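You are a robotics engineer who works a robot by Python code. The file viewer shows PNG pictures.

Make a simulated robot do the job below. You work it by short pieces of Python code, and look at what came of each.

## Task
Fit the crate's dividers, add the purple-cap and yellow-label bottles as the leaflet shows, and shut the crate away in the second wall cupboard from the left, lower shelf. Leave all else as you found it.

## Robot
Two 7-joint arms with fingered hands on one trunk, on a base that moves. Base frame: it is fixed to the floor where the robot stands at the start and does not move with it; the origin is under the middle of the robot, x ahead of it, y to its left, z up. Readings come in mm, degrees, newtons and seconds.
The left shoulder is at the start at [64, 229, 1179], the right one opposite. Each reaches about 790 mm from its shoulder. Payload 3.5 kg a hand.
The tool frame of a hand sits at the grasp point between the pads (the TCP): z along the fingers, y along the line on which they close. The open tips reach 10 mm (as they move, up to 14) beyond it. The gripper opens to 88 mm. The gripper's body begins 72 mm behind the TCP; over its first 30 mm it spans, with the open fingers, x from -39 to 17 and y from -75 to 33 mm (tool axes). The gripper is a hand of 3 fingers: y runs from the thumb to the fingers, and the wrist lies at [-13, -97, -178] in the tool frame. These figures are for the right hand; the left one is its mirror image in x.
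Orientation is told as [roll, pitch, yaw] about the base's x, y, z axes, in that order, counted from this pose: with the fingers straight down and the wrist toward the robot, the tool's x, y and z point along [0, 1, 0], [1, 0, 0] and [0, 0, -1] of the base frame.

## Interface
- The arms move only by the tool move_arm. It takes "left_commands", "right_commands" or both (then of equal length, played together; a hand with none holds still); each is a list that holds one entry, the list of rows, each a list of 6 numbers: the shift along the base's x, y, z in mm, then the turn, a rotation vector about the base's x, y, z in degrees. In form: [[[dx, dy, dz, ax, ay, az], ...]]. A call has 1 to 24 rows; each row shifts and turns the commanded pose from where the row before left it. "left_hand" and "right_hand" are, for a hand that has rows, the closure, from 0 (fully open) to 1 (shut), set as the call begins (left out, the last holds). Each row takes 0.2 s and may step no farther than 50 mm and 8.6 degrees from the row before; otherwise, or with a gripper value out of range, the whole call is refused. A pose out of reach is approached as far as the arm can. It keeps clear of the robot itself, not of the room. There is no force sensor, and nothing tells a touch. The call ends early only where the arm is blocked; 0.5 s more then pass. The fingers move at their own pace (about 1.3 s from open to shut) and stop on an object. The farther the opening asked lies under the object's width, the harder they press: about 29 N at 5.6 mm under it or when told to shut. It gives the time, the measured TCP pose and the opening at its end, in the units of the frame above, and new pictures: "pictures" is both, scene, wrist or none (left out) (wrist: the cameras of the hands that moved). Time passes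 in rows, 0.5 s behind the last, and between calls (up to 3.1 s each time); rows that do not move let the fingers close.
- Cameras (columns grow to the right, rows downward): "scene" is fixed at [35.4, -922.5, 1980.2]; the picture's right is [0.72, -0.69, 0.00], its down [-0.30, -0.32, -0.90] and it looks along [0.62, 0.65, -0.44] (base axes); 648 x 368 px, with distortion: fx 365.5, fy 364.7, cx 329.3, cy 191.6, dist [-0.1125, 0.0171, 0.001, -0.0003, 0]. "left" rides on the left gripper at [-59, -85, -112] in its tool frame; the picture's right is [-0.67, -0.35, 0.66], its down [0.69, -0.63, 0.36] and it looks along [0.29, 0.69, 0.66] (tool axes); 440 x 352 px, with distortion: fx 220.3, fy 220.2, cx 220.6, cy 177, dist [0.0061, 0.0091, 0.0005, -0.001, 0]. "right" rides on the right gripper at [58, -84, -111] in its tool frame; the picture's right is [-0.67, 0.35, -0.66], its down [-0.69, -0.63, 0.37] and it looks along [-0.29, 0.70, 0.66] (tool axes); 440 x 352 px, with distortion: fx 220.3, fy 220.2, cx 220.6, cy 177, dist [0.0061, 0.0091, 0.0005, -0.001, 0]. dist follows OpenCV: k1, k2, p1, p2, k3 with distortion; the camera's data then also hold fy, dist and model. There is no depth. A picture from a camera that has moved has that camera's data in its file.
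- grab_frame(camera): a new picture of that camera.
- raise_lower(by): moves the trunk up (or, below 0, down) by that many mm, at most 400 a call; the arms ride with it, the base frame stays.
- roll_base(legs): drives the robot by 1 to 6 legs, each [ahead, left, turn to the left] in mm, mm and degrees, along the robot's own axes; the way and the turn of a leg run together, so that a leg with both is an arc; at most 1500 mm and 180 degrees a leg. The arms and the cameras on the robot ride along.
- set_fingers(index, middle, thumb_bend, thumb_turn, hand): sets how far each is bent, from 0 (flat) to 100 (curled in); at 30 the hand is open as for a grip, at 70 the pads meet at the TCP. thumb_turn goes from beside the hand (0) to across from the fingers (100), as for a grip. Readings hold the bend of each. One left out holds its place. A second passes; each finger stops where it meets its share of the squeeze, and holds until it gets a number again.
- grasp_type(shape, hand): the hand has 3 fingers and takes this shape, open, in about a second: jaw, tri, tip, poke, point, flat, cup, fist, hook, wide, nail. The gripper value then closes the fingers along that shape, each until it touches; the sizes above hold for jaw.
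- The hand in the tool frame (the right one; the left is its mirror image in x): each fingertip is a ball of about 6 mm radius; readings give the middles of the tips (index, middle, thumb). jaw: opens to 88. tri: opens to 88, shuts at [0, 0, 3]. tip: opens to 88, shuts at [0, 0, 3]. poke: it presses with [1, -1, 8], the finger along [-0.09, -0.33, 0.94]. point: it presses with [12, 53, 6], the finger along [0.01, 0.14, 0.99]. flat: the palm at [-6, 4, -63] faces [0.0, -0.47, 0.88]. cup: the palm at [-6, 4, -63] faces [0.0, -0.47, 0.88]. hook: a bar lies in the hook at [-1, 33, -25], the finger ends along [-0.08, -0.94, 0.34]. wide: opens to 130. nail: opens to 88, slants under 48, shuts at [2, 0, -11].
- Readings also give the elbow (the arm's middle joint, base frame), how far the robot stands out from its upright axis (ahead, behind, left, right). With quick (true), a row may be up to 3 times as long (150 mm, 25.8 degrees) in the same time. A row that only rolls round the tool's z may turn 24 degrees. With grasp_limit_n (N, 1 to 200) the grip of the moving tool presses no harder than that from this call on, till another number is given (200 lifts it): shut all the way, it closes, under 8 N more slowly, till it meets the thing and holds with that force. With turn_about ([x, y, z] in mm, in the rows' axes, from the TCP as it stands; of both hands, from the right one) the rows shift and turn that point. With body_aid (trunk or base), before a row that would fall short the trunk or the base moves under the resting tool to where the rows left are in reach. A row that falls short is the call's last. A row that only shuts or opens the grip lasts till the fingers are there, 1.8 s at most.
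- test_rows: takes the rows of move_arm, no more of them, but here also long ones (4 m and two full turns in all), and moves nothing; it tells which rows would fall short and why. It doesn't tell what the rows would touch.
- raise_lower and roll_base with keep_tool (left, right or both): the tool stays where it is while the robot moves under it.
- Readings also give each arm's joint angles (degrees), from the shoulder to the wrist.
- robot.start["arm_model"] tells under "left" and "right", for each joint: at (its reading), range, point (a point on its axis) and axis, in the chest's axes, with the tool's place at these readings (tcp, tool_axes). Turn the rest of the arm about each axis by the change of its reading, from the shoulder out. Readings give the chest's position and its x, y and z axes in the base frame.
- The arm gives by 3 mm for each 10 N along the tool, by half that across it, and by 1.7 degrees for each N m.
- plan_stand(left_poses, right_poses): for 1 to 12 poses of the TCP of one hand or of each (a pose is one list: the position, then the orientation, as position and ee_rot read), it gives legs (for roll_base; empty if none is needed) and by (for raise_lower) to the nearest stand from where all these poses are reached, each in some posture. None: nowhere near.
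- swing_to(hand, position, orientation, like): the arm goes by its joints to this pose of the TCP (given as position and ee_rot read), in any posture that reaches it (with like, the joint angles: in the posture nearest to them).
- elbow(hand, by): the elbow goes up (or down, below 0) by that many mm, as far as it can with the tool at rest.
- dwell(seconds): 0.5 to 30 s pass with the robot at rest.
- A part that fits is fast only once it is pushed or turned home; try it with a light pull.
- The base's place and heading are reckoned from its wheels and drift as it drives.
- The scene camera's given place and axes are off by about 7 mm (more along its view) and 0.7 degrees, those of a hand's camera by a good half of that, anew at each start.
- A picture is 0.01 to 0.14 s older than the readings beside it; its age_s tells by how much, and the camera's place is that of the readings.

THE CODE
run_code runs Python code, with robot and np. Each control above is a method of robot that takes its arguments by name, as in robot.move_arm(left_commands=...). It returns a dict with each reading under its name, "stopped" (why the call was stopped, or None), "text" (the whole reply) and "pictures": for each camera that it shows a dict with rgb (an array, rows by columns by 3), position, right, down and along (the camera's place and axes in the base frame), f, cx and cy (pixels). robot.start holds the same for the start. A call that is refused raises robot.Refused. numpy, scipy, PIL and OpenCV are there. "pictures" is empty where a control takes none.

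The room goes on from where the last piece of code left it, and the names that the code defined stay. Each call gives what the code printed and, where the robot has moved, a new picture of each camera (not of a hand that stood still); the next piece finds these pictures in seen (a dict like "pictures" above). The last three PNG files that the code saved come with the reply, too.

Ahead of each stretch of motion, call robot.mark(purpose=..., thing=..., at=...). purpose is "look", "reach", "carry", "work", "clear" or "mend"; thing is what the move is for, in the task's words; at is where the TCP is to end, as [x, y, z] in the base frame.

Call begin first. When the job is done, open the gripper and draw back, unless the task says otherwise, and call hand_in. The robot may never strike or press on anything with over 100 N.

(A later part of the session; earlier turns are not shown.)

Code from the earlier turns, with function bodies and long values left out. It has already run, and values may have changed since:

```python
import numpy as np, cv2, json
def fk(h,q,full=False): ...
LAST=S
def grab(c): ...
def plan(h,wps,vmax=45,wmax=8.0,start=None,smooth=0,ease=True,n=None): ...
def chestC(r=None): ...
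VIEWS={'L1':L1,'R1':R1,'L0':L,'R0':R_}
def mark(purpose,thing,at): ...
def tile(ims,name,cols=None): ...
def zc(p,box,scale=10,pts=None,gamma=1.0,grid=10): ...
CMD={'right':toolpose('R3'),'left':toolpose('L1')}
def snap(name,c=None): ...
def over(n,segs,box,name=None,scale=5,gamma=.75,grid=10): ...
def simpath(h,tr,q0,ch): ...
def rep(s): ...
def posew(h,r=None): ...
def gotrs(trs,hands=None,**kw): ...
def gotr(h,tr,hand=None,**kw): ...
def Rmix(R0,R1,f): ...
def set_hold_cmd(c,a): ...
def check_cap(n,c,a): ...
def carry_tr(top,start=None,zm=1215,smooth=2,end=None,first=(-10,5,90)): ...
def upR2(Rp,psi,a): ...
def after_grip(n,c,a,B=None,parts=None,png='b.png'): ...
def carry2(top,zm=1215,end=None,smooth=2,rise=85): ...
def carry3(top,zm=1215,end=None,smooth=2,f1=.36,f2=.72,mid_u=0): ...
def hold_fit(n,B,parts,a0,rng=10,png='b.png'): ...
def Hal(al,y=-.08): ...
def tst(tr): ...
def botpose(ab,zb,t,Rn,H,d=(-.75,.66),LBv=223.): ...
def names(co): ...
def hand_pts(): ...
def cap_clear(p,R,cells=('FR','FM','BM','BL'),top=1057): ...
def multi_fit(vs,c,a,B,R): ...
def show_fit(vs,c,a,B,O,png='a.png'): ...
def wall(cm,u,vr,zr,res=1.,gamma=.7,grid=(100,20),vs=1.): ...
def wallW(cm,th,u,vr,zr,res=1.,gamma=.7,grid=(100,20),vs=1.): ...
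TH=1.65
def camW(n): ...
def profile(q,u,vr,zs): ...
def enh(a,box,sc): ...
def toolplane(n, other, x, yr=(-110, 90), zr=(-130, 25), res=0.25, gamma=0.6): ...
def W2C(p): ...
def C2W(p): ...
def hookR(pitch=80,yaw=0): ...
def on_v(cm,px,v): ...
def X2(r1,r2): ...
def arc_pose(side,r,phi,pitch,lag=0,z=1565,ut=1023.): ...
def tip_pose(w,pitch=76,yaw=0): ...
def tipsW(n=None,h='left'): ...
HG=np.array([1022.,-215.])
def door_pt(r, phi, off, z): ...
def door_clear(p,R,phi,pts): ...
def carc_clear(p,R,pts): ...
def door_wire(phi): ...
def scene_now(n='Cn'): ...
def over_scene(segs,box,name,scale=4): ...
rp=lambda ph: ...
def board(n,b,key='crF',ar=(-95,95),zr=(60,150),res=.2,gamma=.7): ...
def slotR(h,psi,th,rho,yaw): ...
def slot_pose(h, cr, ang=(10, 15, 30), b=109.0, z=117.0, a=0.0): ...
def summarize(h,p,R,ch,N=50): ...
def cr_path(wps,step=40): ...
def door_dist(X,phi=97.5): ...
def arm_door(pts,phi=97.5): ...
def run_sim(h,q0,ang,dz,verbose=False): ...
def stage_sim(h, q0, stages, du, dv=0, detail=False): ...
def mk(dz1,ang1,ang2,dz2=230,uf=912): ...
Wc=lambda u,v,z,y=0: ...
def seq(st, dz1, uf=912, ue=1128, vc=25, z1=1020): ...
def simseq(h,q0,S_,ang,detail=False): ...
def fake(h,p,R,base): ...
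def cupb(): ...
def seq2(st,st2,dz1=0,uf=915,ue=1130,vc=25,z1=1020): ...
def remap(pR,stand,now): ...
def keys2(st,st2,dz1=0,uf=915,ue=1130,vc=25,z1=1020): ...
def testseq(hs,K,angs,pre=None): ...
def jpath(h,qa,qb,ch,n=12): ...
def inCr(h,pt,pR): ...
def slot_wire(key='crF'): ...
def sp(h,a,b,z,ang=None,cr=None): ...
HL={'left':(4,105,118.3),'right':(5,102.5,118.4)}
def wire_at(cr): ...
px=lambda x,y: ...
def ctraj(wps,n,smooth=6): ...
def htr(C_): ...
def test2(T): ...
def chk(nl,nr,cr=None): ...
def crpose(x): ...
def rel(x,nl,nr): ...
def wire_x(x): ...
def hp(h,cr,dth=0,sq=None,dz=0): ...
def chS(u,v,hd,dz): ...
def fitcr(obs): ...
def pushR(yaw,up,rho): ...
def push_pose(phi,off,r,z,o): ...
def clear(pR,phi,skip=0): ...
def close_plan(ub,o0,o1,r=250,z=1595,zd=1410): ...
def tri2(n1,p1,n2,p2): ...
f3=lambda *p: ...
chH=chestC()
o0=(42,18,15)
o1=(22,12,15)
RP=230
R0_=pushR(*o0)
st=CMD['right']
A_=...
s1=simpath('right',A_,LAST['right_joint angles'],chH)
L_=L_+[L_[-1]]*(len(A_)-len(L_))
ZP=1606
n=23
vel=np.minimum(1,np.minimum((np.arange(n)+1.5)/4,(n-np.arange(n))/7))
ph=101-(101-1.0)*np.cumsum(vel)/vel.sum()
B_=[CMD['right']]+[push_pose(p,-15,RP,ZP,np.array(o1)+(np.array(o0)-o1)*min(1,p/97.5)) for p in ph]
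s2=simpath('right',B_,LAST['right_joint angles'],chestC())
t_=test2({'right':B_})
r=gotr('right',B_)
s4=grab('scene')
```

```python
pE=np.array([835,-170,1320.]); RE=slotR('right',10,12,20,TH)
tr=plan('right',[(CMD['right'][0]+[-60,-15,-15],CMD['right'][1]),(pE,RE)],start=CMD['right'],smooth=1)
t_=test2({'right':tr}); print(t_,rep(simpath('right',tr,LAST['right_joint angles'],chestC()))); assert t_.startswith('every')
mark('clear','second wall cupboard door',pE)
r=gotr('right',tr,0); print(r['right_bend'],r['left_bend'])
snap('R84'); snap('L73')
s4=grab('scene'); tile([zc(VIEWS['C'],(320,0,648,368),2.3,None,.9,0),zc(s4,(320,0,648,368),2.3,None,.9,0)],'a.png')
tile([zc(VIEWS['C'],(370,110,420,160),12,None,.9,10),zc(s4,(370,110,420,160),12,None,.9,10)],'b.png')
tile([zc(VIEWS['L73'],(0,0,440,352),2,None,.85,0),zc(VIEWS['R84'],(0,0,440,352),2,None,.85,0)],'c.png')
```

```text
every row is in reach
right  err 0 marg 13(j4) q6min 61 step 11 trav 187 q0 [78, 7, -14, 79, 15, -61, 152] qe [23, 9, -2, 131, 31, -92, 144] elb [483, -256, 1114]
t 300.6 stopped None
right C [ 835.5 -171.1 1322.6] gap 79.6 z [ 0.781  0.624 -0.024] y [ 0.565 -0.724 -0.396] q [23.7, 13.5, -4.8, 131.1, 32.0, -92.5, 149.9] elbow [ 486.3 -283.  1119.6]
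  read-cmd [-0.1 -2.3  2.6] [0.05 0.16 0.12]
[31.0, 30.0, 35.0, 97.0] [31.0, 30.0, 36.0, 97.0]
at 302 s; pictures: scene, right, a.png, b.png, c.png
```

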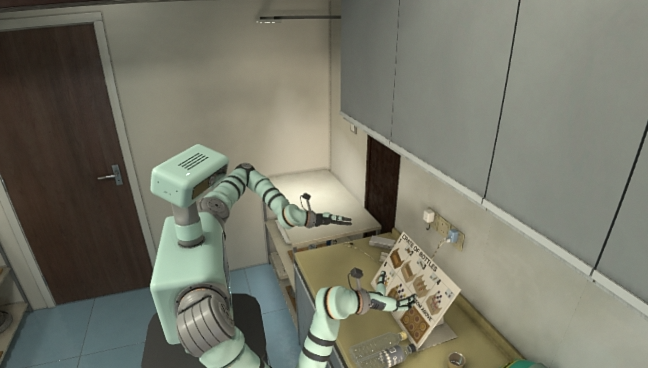

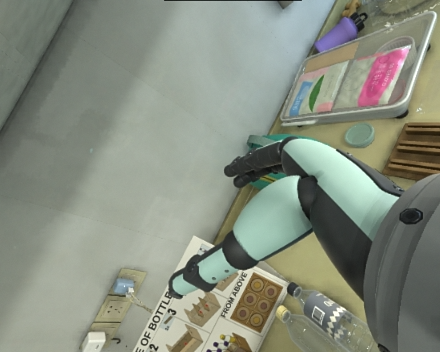

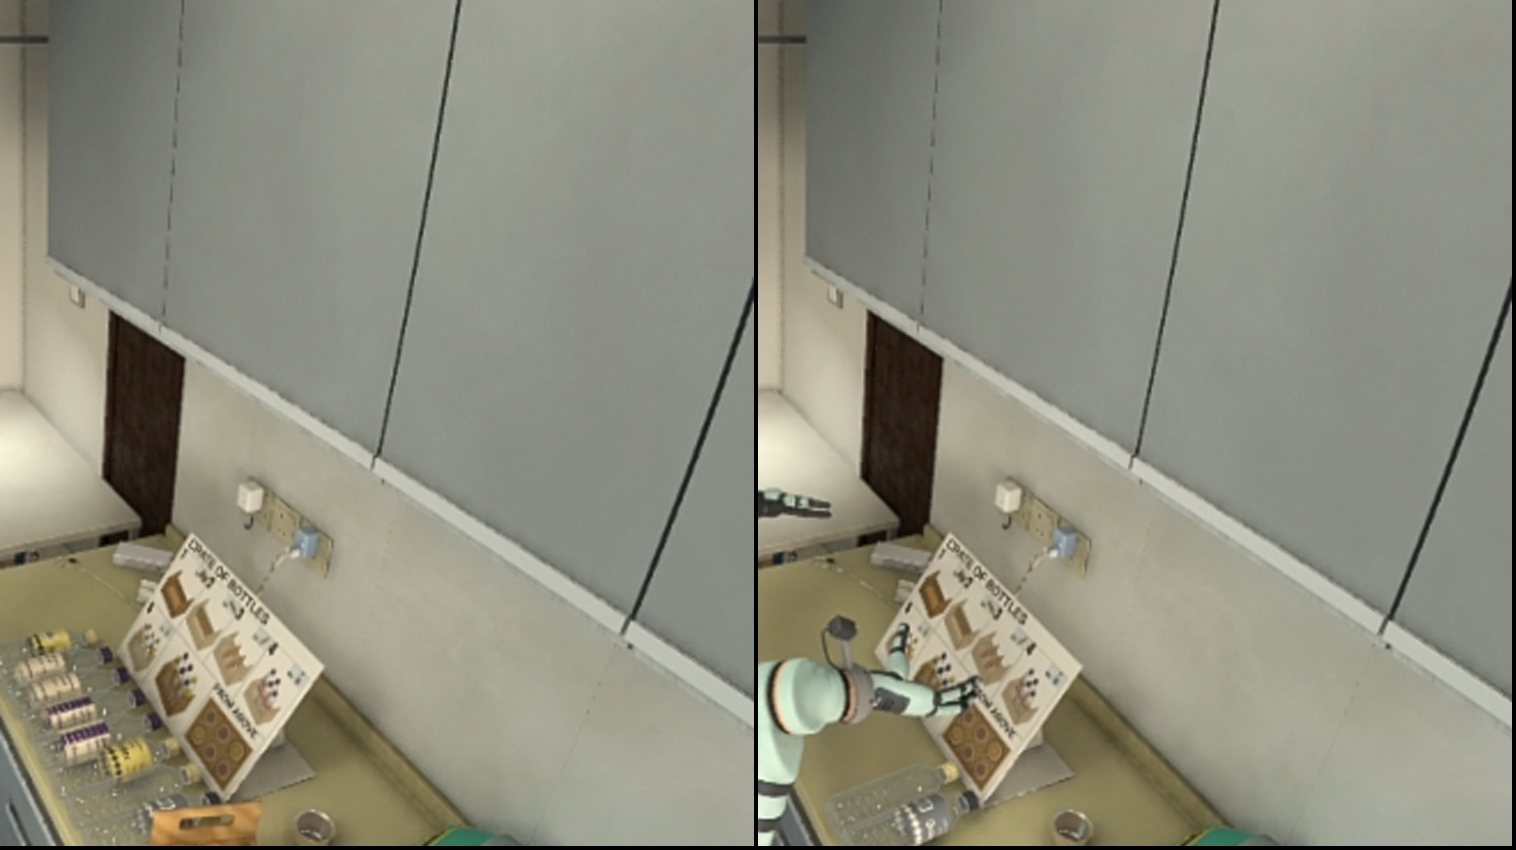

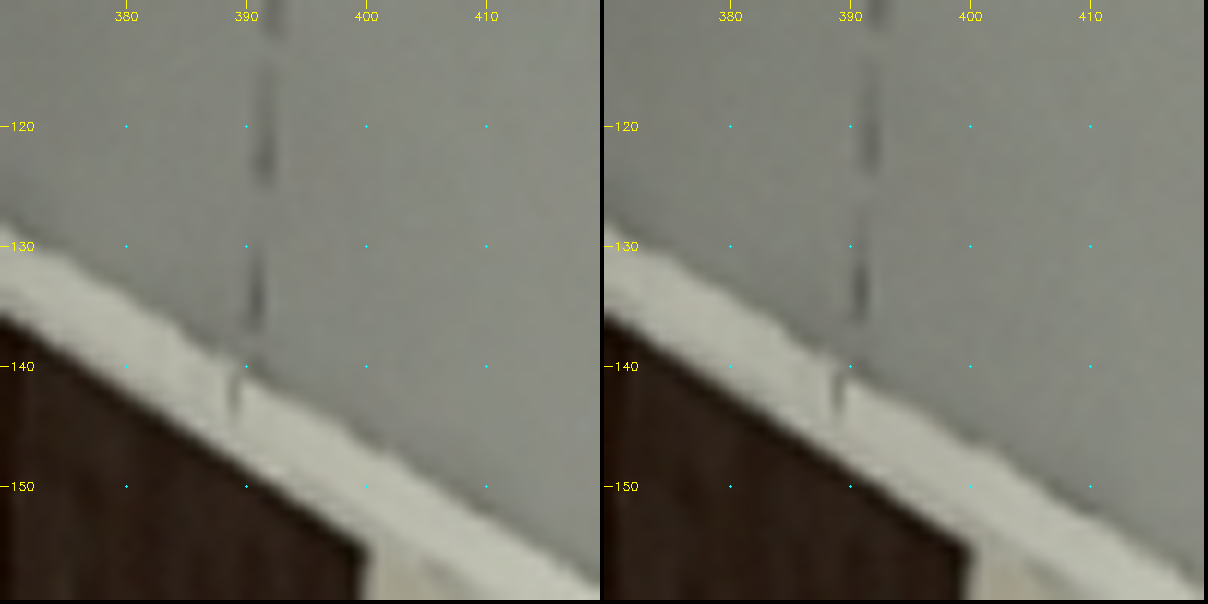

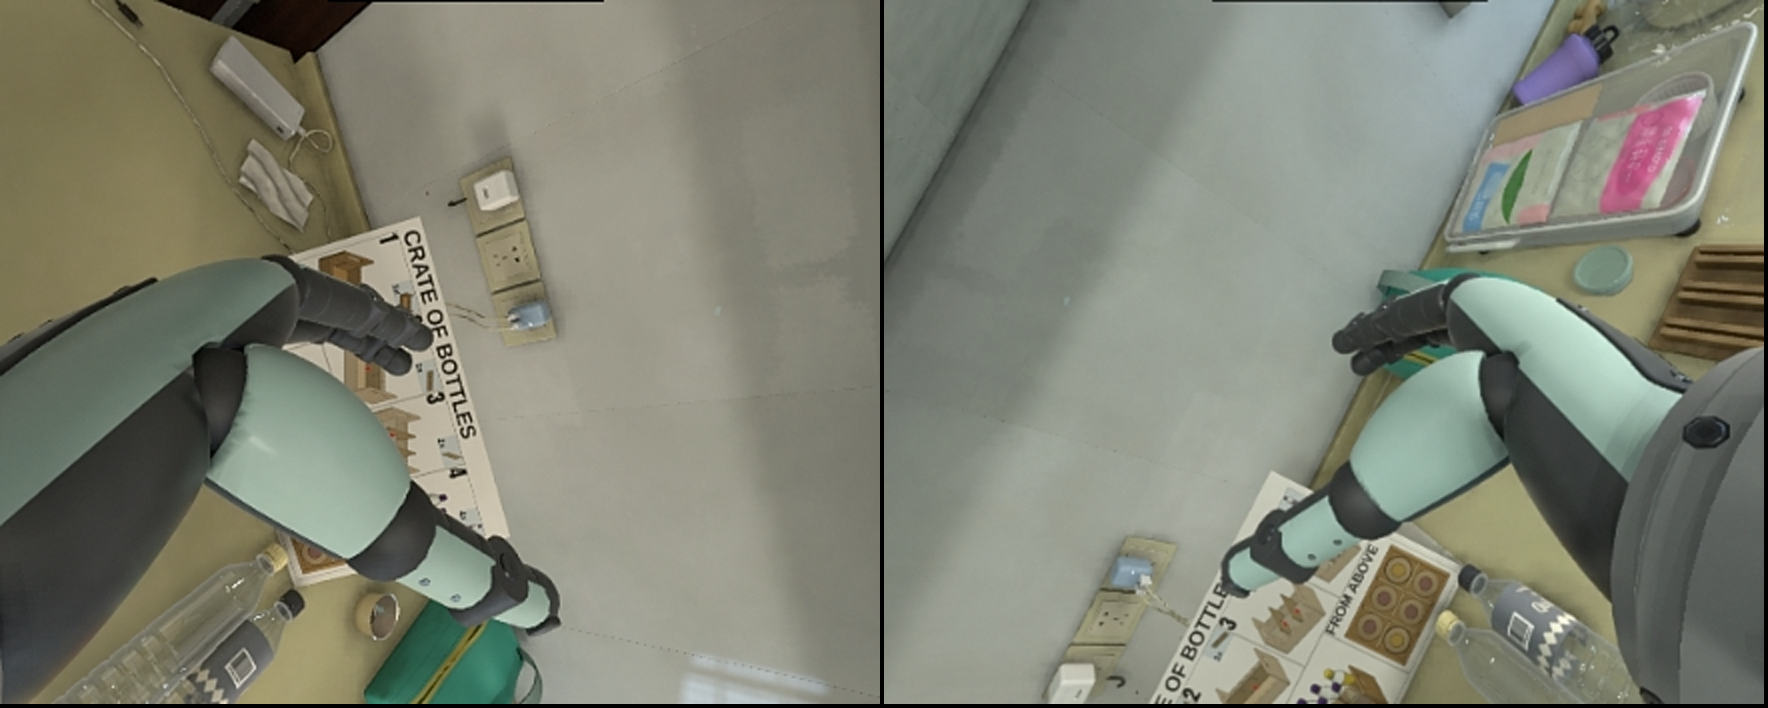

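Request:
hand_in()

```text
Handed in.
```

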